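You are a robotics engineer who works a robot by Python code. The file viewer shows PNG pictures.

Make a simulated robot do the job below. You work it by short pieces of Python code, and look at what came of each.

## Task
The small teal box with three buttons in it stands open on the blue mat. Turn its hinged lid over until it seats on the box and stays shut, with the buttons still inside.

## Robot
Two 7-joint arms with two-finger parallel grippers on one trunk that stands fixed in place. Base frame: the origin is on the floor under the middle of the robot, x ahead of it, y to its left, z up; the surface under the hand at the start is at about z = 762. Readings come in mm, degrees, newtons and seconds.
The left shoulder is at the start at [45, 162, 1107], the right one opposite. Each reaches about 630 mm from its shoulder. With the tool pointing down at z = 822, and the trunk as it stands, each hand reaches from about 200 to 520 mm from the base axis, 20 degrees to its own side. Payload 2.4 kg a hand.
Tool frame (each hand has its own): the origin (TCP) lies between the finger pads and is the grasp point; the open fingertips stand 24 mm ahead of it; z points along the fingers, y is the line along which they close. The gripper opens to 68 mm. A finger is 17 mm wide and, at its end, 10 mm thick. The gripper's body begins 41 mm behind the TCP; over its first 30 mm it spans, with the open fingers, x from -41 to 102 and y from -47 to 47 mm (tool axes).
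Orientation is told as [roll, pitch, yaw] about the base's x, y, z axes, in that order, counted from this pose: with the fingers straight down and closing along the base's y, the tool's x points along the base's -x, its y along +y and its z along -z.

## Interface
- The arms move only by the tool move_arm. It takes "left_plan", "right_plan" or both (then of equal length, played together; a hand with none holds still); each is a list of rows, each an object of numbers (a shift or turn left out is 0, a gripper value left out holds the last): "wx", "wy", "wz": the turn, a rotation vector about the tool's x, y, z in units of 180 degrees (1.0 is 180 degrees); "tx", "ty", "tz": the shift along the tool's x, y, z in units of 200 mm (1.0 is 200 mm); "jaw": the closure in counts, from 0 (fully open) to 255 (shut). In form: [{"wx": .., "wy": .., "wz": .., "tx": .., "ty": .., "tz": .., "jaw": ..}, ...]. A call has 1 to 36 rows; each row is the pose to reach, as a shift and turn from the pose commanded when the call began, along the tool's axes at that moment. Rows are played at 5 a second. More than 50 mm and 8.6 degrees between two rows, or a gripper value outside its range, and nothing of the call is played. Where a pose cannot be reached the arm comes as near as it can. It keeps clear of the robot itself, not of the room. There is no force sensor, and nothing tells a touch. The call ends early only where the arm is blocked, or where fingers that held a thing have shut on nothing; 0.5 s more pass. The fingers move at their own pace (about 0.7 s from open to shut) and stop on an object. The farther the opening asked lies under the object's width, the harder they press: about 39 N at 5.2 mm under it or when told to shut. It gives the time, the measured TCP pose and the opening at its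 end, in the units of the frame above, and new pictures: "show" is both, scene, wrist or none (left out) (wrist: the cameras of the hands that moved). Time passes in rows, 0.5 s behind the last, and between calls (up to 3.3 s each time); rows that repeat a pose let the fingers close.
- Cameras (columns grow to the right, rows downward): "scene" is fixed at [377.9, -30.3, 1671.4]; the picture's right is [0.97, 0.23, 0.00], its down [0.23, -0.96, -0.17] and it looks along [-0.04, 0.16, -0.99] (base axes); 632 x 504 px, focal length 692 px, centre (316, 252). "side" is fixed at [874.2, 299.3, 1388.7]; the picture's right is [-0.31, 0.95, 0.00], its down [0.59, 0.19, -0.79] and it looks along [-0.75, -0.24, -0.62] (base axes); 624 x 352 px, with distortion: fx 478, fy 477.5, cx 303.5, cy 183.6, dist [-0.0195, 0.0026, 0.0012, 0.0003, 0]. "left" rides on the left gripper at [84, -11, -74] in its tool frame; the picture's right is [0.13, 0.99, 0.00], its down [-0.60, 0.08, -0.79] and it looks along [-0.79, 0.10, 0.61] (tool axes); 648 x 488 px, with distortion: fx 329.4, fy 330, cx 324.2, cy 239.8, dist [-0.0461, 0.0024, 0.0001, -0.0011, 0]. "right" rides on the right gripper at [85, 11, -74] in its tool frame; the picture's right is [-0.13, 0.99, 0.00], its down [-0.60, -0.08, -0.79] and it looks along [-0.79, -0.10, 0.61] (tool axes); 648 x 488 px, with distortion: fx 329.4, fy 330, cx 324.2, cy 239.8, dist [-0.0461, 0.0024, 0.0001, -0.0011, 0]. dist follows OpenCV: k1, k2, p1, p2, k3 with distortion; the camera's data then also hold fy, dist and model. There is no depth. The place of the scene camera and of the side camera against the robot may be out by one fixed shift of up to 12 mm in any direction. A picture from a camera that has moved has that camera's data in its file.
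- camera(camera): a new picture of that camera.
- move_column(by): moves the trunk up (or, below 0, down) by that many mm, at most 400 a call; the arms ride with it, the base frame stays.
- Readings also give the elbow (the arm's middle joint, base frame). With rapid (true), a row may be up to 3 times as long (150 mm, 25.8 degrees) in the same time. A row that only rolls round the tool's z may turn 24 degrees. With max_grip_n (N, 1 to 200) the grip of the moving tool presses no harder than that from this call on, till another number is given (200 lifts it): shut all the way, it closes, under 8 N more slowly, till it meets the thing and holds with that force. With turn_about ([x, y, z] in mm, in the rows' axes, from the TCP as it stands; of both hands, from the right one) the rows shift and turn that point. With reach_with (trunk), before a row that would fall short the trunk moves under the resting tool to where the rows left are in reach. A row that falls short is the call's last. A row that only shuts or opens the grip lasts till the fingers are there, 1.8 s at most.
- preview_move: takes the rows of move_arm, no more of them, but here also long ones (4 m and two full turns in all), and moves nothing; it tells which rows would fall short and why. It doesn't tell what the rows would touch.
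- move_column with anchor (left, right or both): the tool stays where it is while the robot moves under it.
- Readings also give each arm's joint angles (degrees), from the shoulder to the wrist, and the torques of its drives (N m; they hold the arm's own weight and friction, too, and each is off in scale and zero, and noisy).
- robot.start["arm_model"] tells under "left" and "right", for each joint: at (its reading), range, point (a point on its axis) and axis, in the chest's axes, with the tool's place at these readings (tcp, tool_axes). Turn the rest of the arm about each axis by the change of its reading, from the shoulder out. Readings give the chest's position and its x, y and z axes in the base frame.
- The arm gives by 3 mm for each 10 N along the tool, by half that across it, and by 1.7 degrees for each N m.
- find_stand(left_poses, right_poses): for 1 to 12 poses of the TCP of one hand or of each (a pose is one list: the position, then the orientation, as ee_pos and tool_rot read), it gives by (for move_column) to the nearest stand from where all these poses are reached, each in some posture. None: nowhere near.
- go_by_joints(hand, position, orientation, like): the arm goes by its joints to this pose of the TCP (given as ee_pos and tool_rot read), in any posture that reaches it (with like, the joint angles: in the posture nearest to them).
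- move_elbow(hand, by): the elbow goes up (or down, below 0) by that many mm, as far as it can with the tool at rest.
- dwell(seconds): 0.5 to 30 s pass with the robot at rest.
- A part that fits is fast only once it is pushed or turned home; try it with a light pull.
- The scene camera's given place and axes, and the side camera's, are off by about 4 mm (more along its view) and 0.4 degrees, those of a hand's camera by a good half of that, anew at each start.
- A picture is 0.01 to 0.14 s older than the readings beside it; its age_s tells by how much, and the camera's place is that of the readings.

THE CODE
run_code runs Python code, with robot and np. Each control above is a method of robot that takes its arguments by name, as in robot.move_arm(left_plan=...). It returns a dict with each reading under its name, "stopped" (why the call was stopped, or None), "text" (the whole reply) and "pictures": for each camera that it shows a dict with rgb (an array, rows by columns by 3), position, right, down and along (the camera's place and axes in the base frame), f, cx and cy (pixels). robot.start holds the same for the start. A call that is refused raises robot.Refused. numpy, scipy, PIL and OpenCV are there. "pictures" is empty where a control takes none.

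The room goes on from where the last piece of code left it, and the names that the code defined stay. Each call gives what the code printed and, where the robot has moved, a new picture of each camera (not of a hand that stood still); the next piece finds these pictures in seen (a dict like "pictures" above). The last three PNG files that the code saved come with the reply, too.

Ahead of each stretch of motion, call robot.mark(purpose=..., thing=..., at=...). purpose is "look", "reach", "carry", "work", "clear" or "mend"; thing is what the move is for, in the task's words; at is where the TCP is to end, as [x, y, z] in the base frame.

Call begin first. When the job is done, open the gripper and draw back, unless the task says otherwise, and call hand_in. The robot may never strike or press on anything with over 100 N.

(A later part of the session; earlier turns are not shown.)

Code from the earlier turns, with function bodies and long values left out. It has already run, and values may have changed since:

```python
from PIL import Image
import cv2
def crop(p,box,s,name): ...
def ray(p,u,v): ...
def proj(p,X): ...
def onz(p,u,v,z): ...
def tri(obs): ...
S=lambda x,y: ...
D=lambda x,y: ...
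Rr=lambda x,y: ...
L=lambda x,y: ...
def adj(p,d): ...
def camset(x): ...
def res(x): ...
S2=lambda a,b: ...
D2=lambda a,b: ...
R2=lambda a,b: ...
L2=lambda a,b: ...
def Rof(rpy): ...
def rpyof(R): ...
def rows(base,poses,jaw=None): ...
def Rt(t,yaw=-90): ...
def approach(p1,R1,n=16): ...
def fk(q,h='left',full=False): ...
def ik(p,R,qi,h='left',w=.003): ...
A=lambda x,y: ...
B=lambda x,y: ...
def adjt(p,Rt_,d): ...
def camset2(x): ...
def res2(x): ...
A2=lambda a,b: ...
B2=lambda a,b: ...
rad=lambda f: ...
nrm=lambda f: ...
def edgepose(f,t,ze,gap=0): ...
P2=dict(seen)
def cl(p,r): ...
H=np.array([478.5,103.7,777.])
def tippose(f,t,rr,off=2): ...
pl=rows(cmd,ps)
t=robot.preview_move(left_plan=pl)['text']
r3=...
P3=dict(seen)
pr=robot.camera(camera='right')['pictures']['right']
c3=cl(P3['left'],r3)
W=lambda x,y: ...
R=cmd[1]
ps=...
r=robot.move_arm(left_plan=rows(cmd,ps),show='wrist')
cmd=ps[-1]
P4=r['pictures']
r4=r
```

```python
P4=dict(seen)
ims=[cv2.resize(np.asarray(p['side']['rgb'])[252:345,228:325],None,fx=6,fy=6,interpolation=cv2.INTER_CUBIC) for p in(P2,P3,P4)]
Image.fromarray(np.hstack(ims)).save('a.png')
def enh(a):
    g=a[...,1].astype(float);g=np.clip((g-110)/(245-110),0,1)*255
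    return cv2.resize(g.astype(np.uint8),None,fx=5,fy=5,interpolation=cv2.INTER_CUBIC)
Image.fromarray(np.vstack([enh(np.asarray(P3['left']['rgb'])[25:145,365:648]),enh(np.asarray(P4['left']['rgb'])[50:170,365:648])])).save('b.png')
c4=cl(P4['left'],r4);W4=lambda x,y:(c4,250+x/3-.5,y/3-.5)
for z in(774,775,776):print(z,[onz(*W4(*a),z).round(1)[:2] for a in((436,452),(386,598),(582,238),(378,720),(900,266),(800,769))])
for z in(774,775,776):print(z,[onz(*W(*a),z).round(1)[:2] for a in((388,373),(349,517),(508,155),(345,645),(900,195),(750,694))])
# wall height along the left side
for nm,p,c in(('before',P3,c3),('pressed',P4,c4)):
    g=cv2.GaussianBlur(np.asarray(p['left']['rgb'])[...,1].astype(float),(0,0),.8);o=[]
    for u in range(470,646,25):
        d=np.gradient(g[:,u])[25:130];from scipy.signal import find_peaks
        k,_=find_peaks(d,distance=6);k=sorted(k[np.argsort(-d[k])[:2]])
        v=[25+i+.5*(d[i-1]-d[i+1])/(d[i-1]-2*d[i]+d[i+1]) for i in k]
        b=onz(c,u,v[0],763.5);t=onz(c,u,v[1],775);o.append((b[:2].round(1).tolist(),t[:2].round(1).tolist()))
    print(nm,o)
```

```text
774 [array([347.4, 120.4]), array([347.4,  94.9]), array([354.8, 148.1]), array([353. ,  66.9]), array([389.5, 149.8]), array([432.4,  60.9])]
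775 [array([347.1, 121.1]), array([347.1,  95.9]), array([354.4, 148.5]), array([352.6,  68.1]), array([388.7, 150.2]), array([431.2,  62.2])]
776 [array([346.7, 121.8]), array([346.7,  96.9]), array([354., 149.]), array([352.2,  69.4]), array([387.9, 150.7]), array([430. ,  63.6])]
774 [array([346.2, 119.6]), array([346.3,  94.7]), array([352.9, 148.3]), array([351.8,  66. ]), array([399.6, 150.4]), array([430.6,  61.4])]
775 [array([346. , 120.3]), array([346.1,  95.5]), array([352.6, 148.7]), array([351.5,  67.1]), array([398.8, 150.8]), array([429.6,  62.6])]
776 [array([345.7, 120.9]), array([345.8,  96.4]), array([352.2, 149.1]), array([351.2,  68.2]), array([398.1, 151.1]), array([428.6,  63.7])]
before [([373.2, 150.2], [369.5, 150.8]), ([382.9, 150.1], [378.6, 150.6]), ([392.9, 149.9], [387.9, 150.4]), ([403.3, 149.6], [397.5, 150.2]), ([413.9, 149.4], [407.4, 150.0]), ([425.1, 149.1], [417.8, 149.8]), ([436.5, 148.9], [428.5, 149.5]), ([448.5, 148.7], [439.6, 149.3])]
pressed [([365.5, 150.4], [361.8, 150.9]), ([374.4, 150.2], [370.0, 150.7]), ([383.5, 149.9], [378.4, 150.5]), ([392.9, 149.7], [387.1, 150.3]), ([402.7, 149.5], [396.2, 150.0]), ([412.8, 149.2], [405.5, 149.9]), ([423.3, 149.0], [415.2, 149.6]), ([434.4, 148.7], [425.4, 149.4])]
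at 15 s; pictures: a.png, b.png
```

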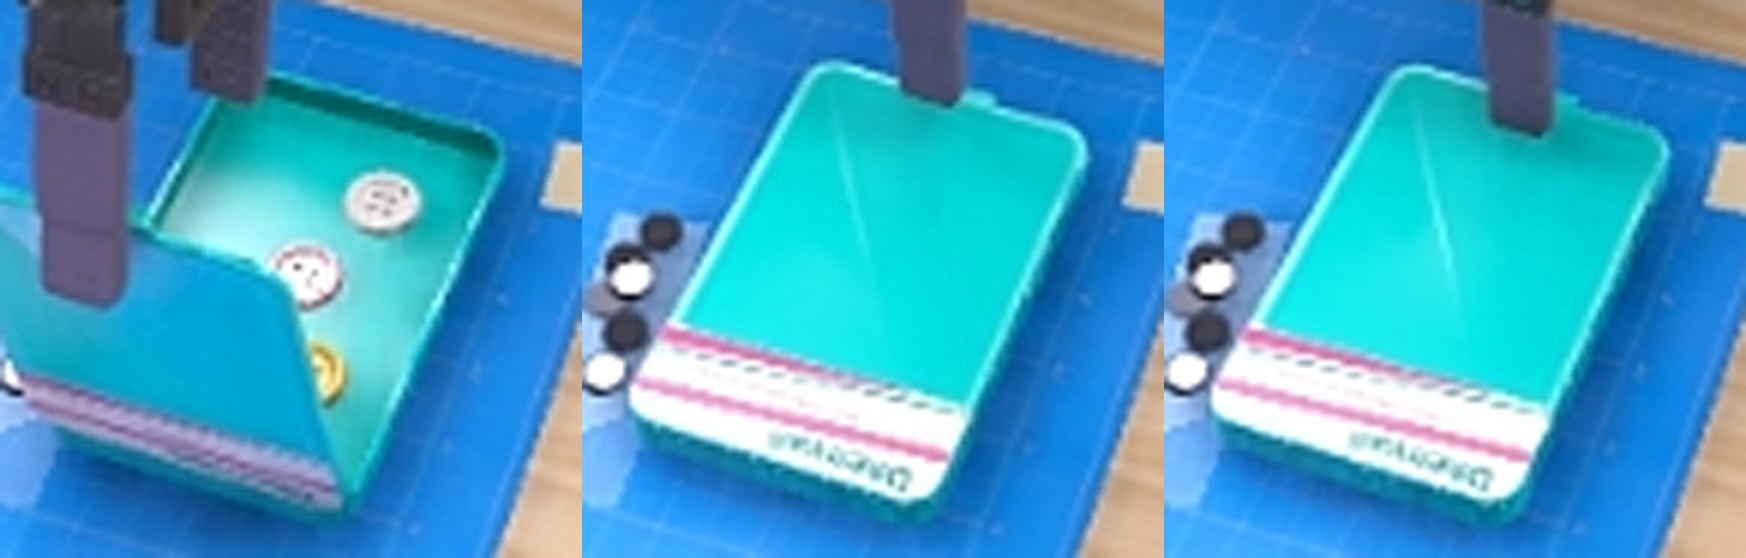

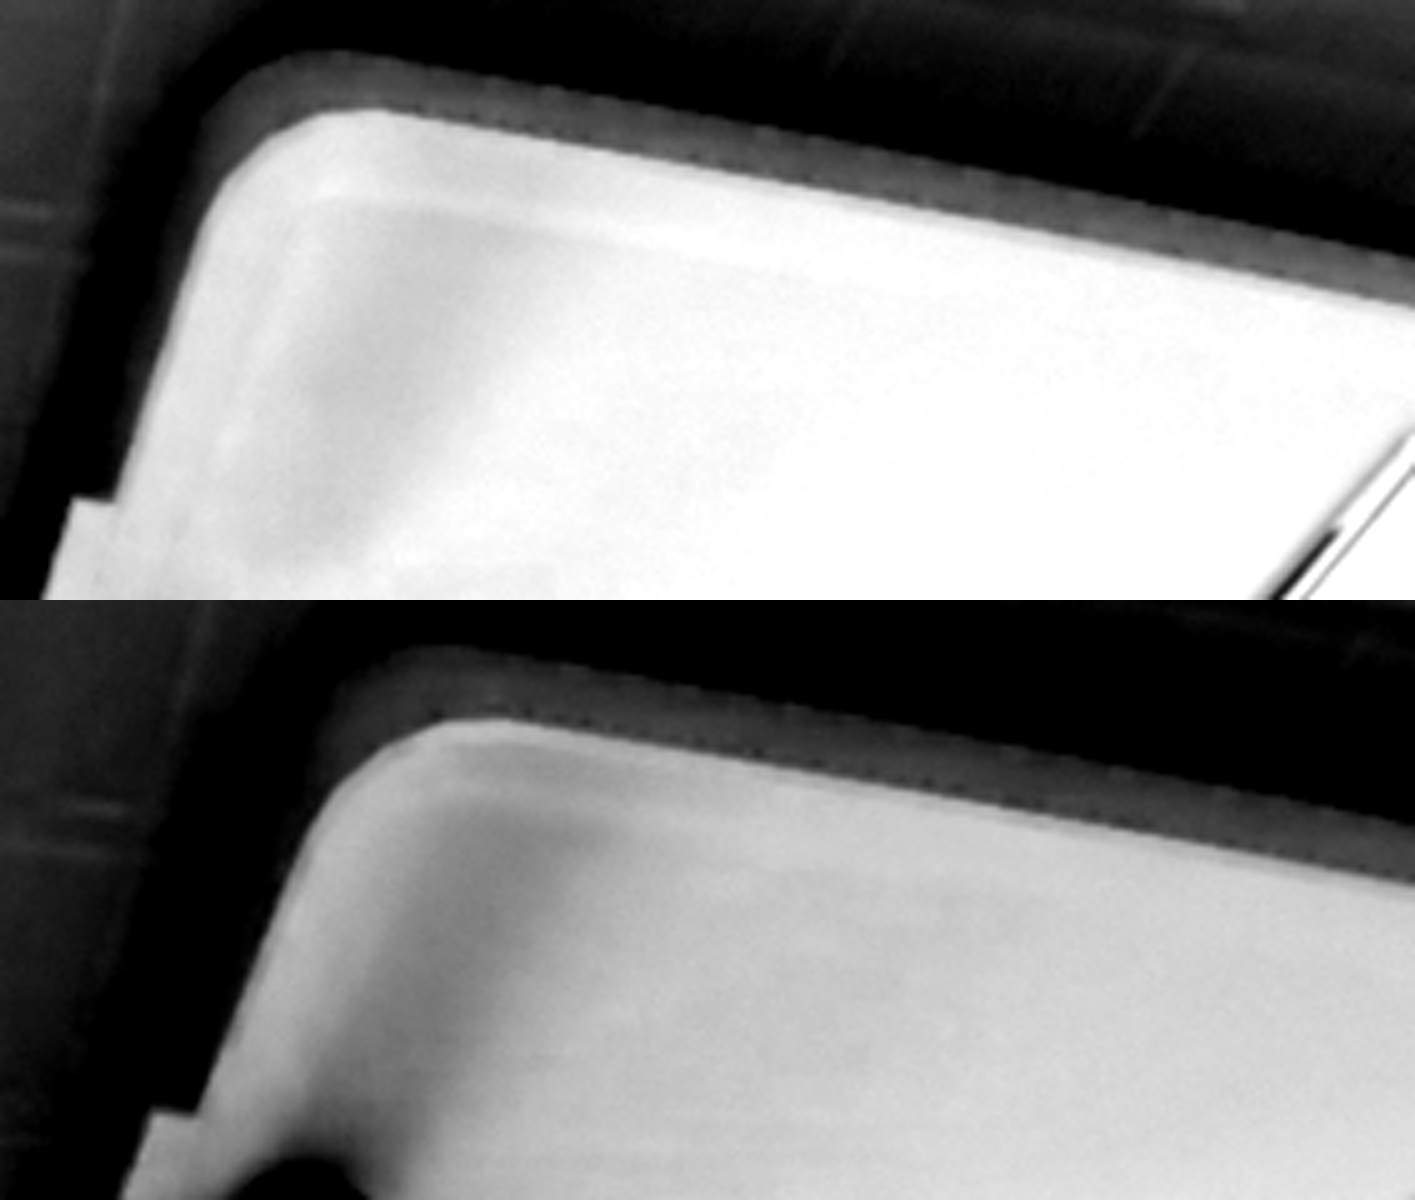

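```python
ps=[(np.array(p,float),R) for p in([321.2,108,795],[321,108,793])]
robot.mark(purpose='work',thing='hinged lid of the teal box',at=ps[-1][0].tolist())
r=robot.move_arm(left_plan=rows(cmd,ps),show='wrist');print(r['text']);cmd=ps[-1]
r5=r
crop(r['pictures']['left'],(250,0,648,300),3,'c.png')
```

```text
time_s: 15.1
left_ee_pos: [321.8, 108.7, 799.5]
left_tool_rot: [0.5, -0.1, -91.2]
left_opening: 67.8
left_joint angles: [85.2, 39.2, -111.4, 108.9, 71.0, -66.4, -15.8]
left_joint torques: [3.44, -0.39, 0.98, 0.08, 0.22, 0.25, 0.0]
left_elbow: [242.1, 294.8, 1061.6]
right_ee_pos: [323.3, -49.3, 1118.8]
right_tool_rot: [-0.2, 0.1, 0.2]
right_opening: 67.9
right_joint angles: [113.1, 24.4, -68.9, 96.6, 110.6, -115.2, 79.7]
right_joint torques: [6.81, -0.14, 3.67, -0.75, -0.07, 0.04, -0.01]
right_elbow: [260.7, -237.2, 1182.7]
left joints allow a turn about the tool's z of: [160.0, -200.0]
trunk travel left (down, up): [-321.0, 528.0]
chest position: [29.7, 0.9, 1109.1]
chest axes: [[0.9945, 0.0001, -0.1052], [-0.0001, 1.0, -0.0005], [0.1052, 0.0005, 0.9945]]
at 15 s; pictures: scene, side, c.png
```

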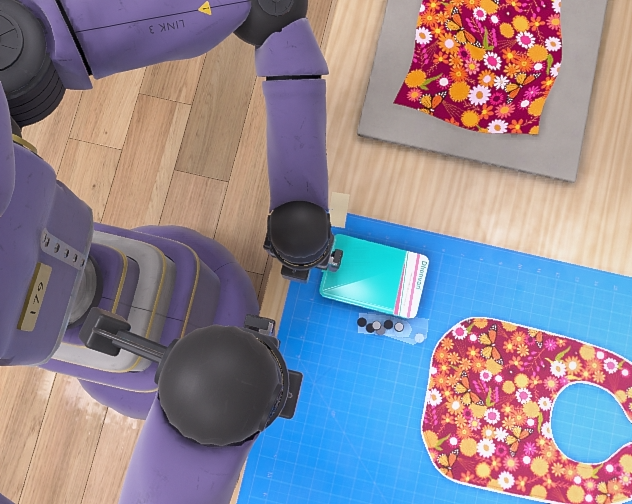

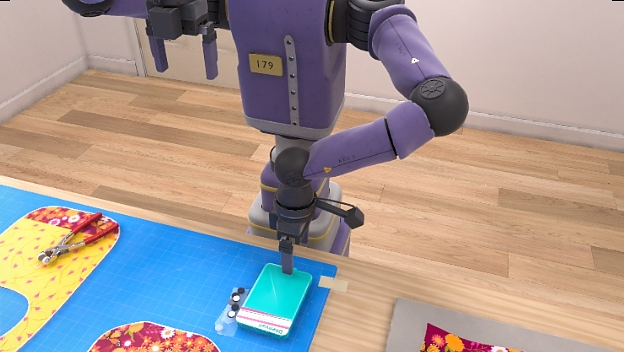

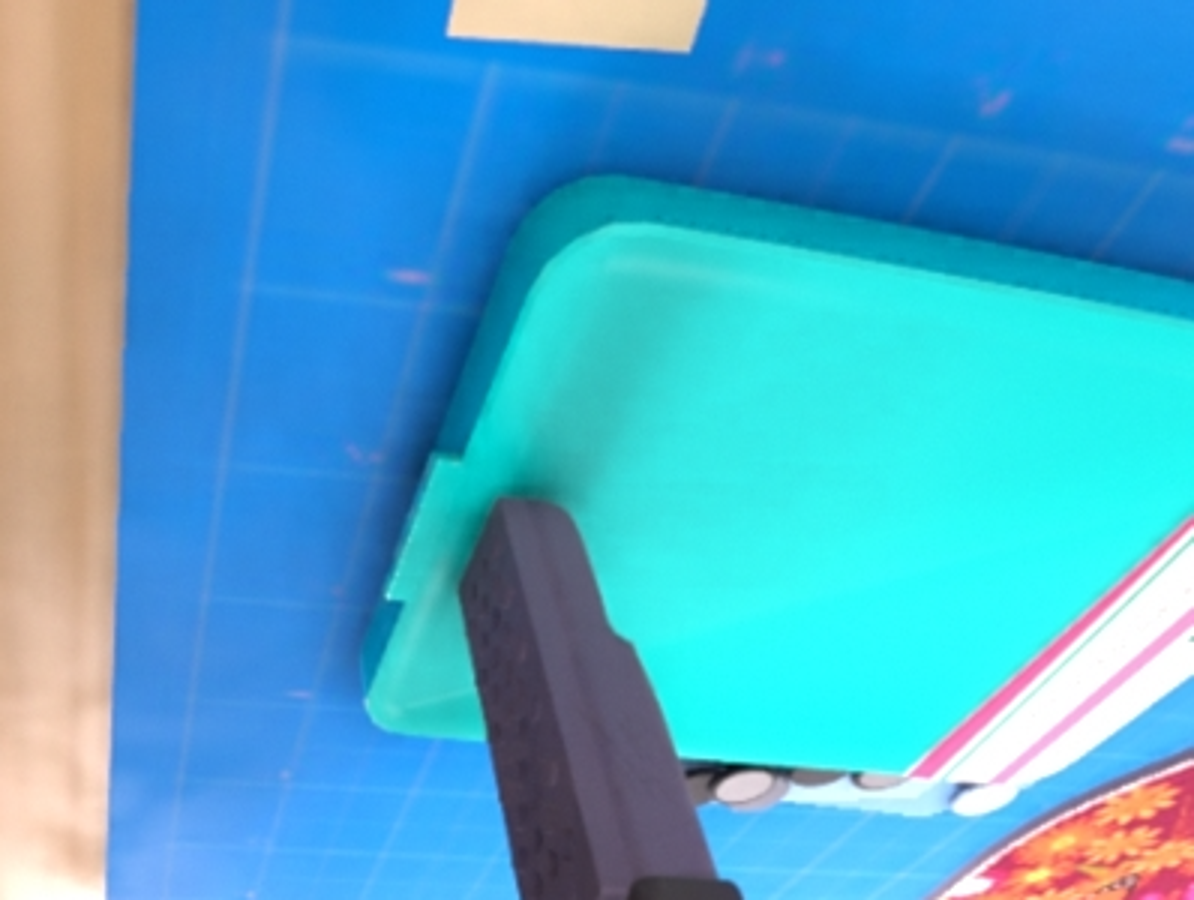

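```python
P5=dict(seen)
ps=[(np.array(p,float),R) for p in([321.3,108,799],[321.3,108,810],[320,112,828],[318,124,851],[316,142,875],[314,161,895],[312,175,907],[312,180,911])]
robot.mark(purpose='clear',thing='teal box',at=ps[-1][0].tolist())
r=robot.move_arm(left_plan=rows(cmd,ps),show='wrist');print(r['text']);cmd=ps[-1]
s6=robot.camera(camera='side')['pictures']
ims=[cv2.resize(np.asarray(p['side']['rgb'])[252:345,228:325],None,fx=6,fy=6,interpolation=cv2.INTER_CUBIC) for p in(P3,P5,s6)]
Image.fromarray(np.hstack(ims)).save('a.png')
crop(r['pictures']['left'],(320,70,580,230),5,'c.png')
for nm,p in(('before',P3),('5N',P4),('15N',P5),('released',s6)):
    a=np.asarray(p['side']['rgb']).astype(float);g=a[...,1]/a[...,2]
    o=[]
    for u in(269,272,275,301,304,307):
        c=g[255:280,u];th=(c[:3].mean()+1.03)/2;i=np.argmax(c>th);o.append(round(255+i-1+(th-c[i-1])/(c[i]-c[i-1]),2))
    print(nm,o,np.mean(o))
```

```text
time_s: 17.1
left_ee_pos: [312.9, 180.9, 910.4]
left_tool_rot: [-0.1, -0.3, -91.2]
left_opening: 67.8
left_joint angles: [101.0, 61.5, -103.6, 123.2, 87.1, -80.9, -29.6]
left_joint torques: [6.01, -0.73, 4.17, 0.19, 0.02, -0.06, 0.06]
left_elbow: [181.0, 359.7, 1113.1]
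right_ee_pos: [324.4, -49.6, 1118.2]
right_tool_rot: [-0.2, 0.1, 0.2]
right_opening: 67.9
right_joint angles: [113.2, 24.4, -68.8, 96.7, 110.8, -115.2, 79.9]
right_joint torques: [7.36, 0.45, 3.83, -0.41, 0.02, 0.02, 0.07]
right_elbow: [260.7, -237.2, 1182.7]
left joints allow a turn about the tool's z of: [140.0, -200.0]
trunk travel left (down, up): [-321.0, 528.0]
chest position: [30.8, 1.0, 1108.7]
chest axes: [[0.9943, -0.0001, -0.1065], [0.0, 1.0, -0.001], [0.1065, 0.001, 0.9943]]
code20:11: RuntimeWarning: divide by zero encountered in divide
  a=np.asarray(p['side']['rgb']).astype(float);g=a[...,1]/a[...,2]
code20:11: RuntimeWarning: invalid value encountered in divide
  a=np.asarray(p['side']['rgb']).astype(float);g=a[...,1]/a[...,2]
before [np.float64(261.98), np.float64(262.28), np.float64(263.22), np.float64(254.06), np.float64(254.29), np.float64(254.45)] 258.38
5N [np.float64(262.52), np.float64(262.77), np.float64(263.63), np.float64(254.06), np.float64(254.31), np.float64(254.46)] 258.625
15N [np.float64(262.66), np.float64(262.82), np.float64(263.75), np.float64(253.99), np.float64(254.31), np.float64(254.48)] 258.66833333333335
released [np.float64(262.39), np.float64(262.84), np.float64(263.77), np.float64(254.04), np.float64(254.31), np.float64(254.47)] 258.63666666666666
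at 17 s; pictures: scene, left, side, a.png, c.png
```

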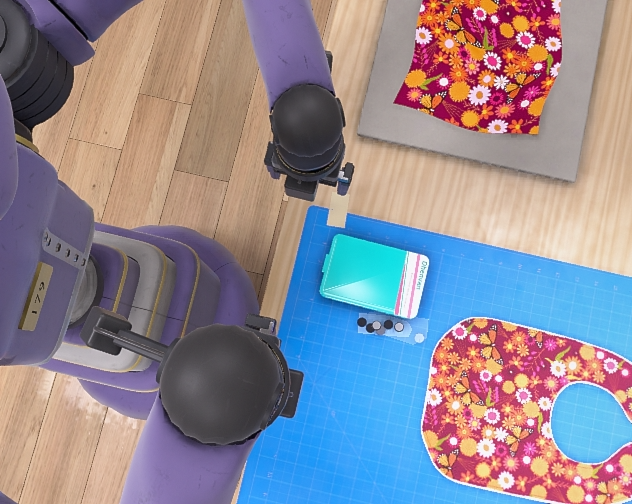

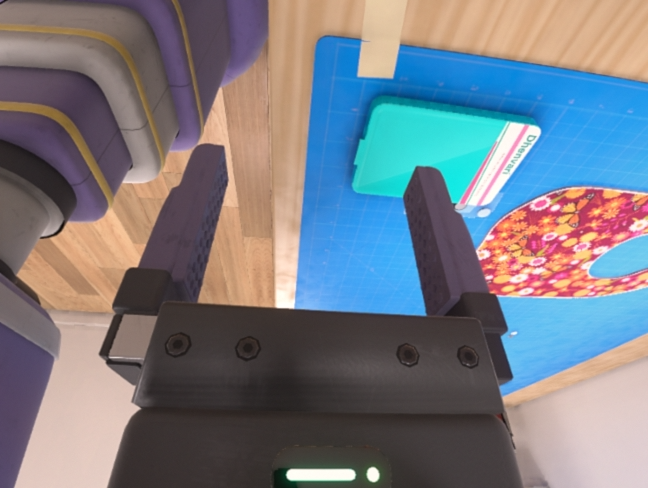

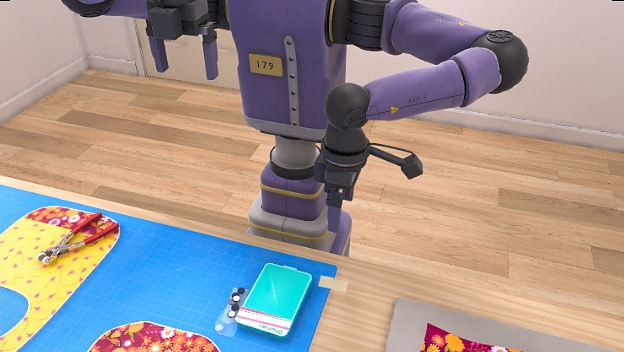

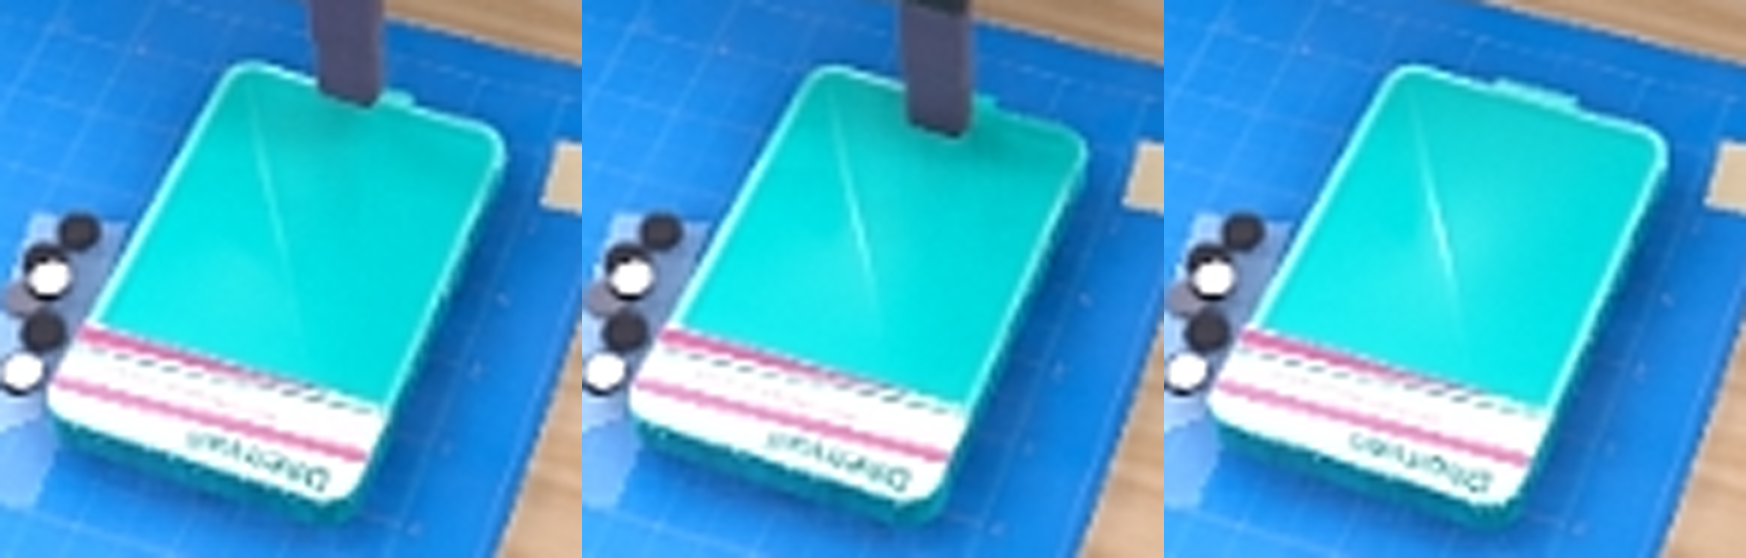

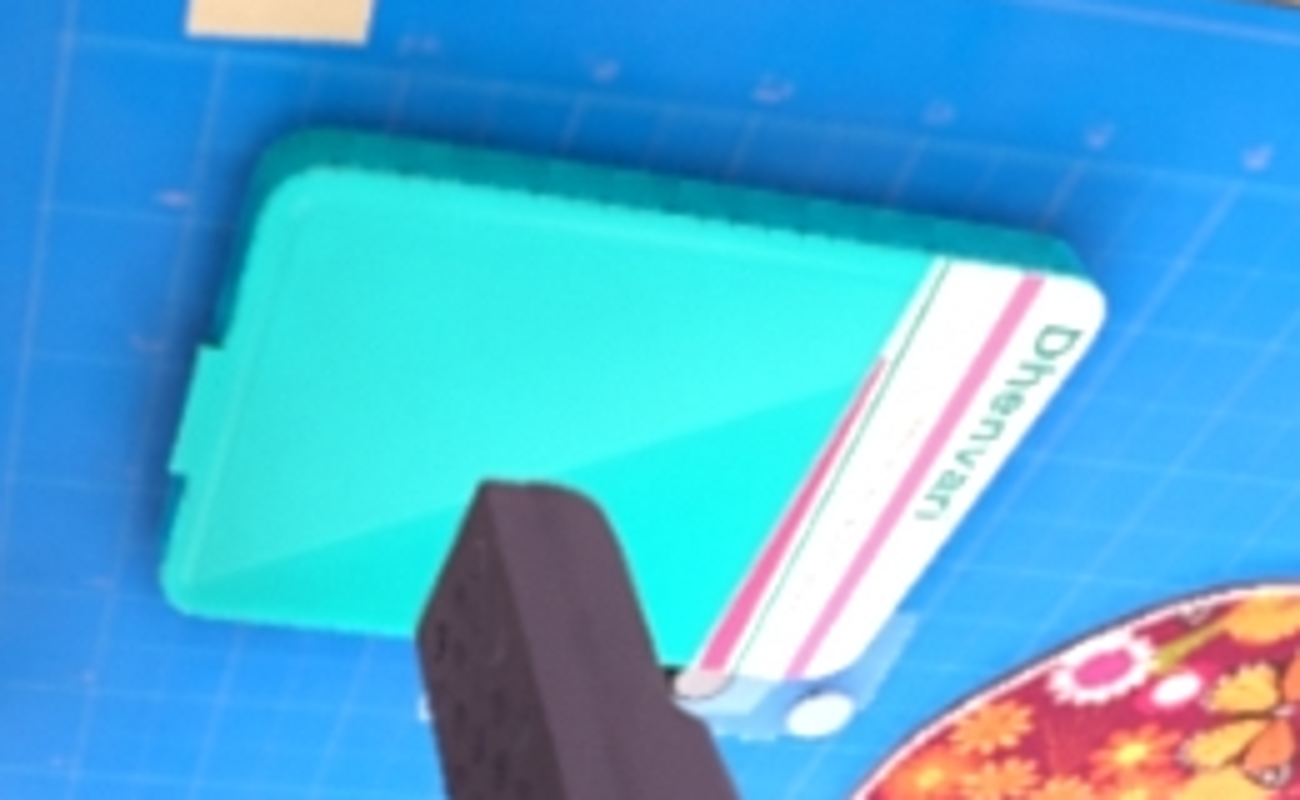

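Request:
hand_in()

```text
Handed in.
```

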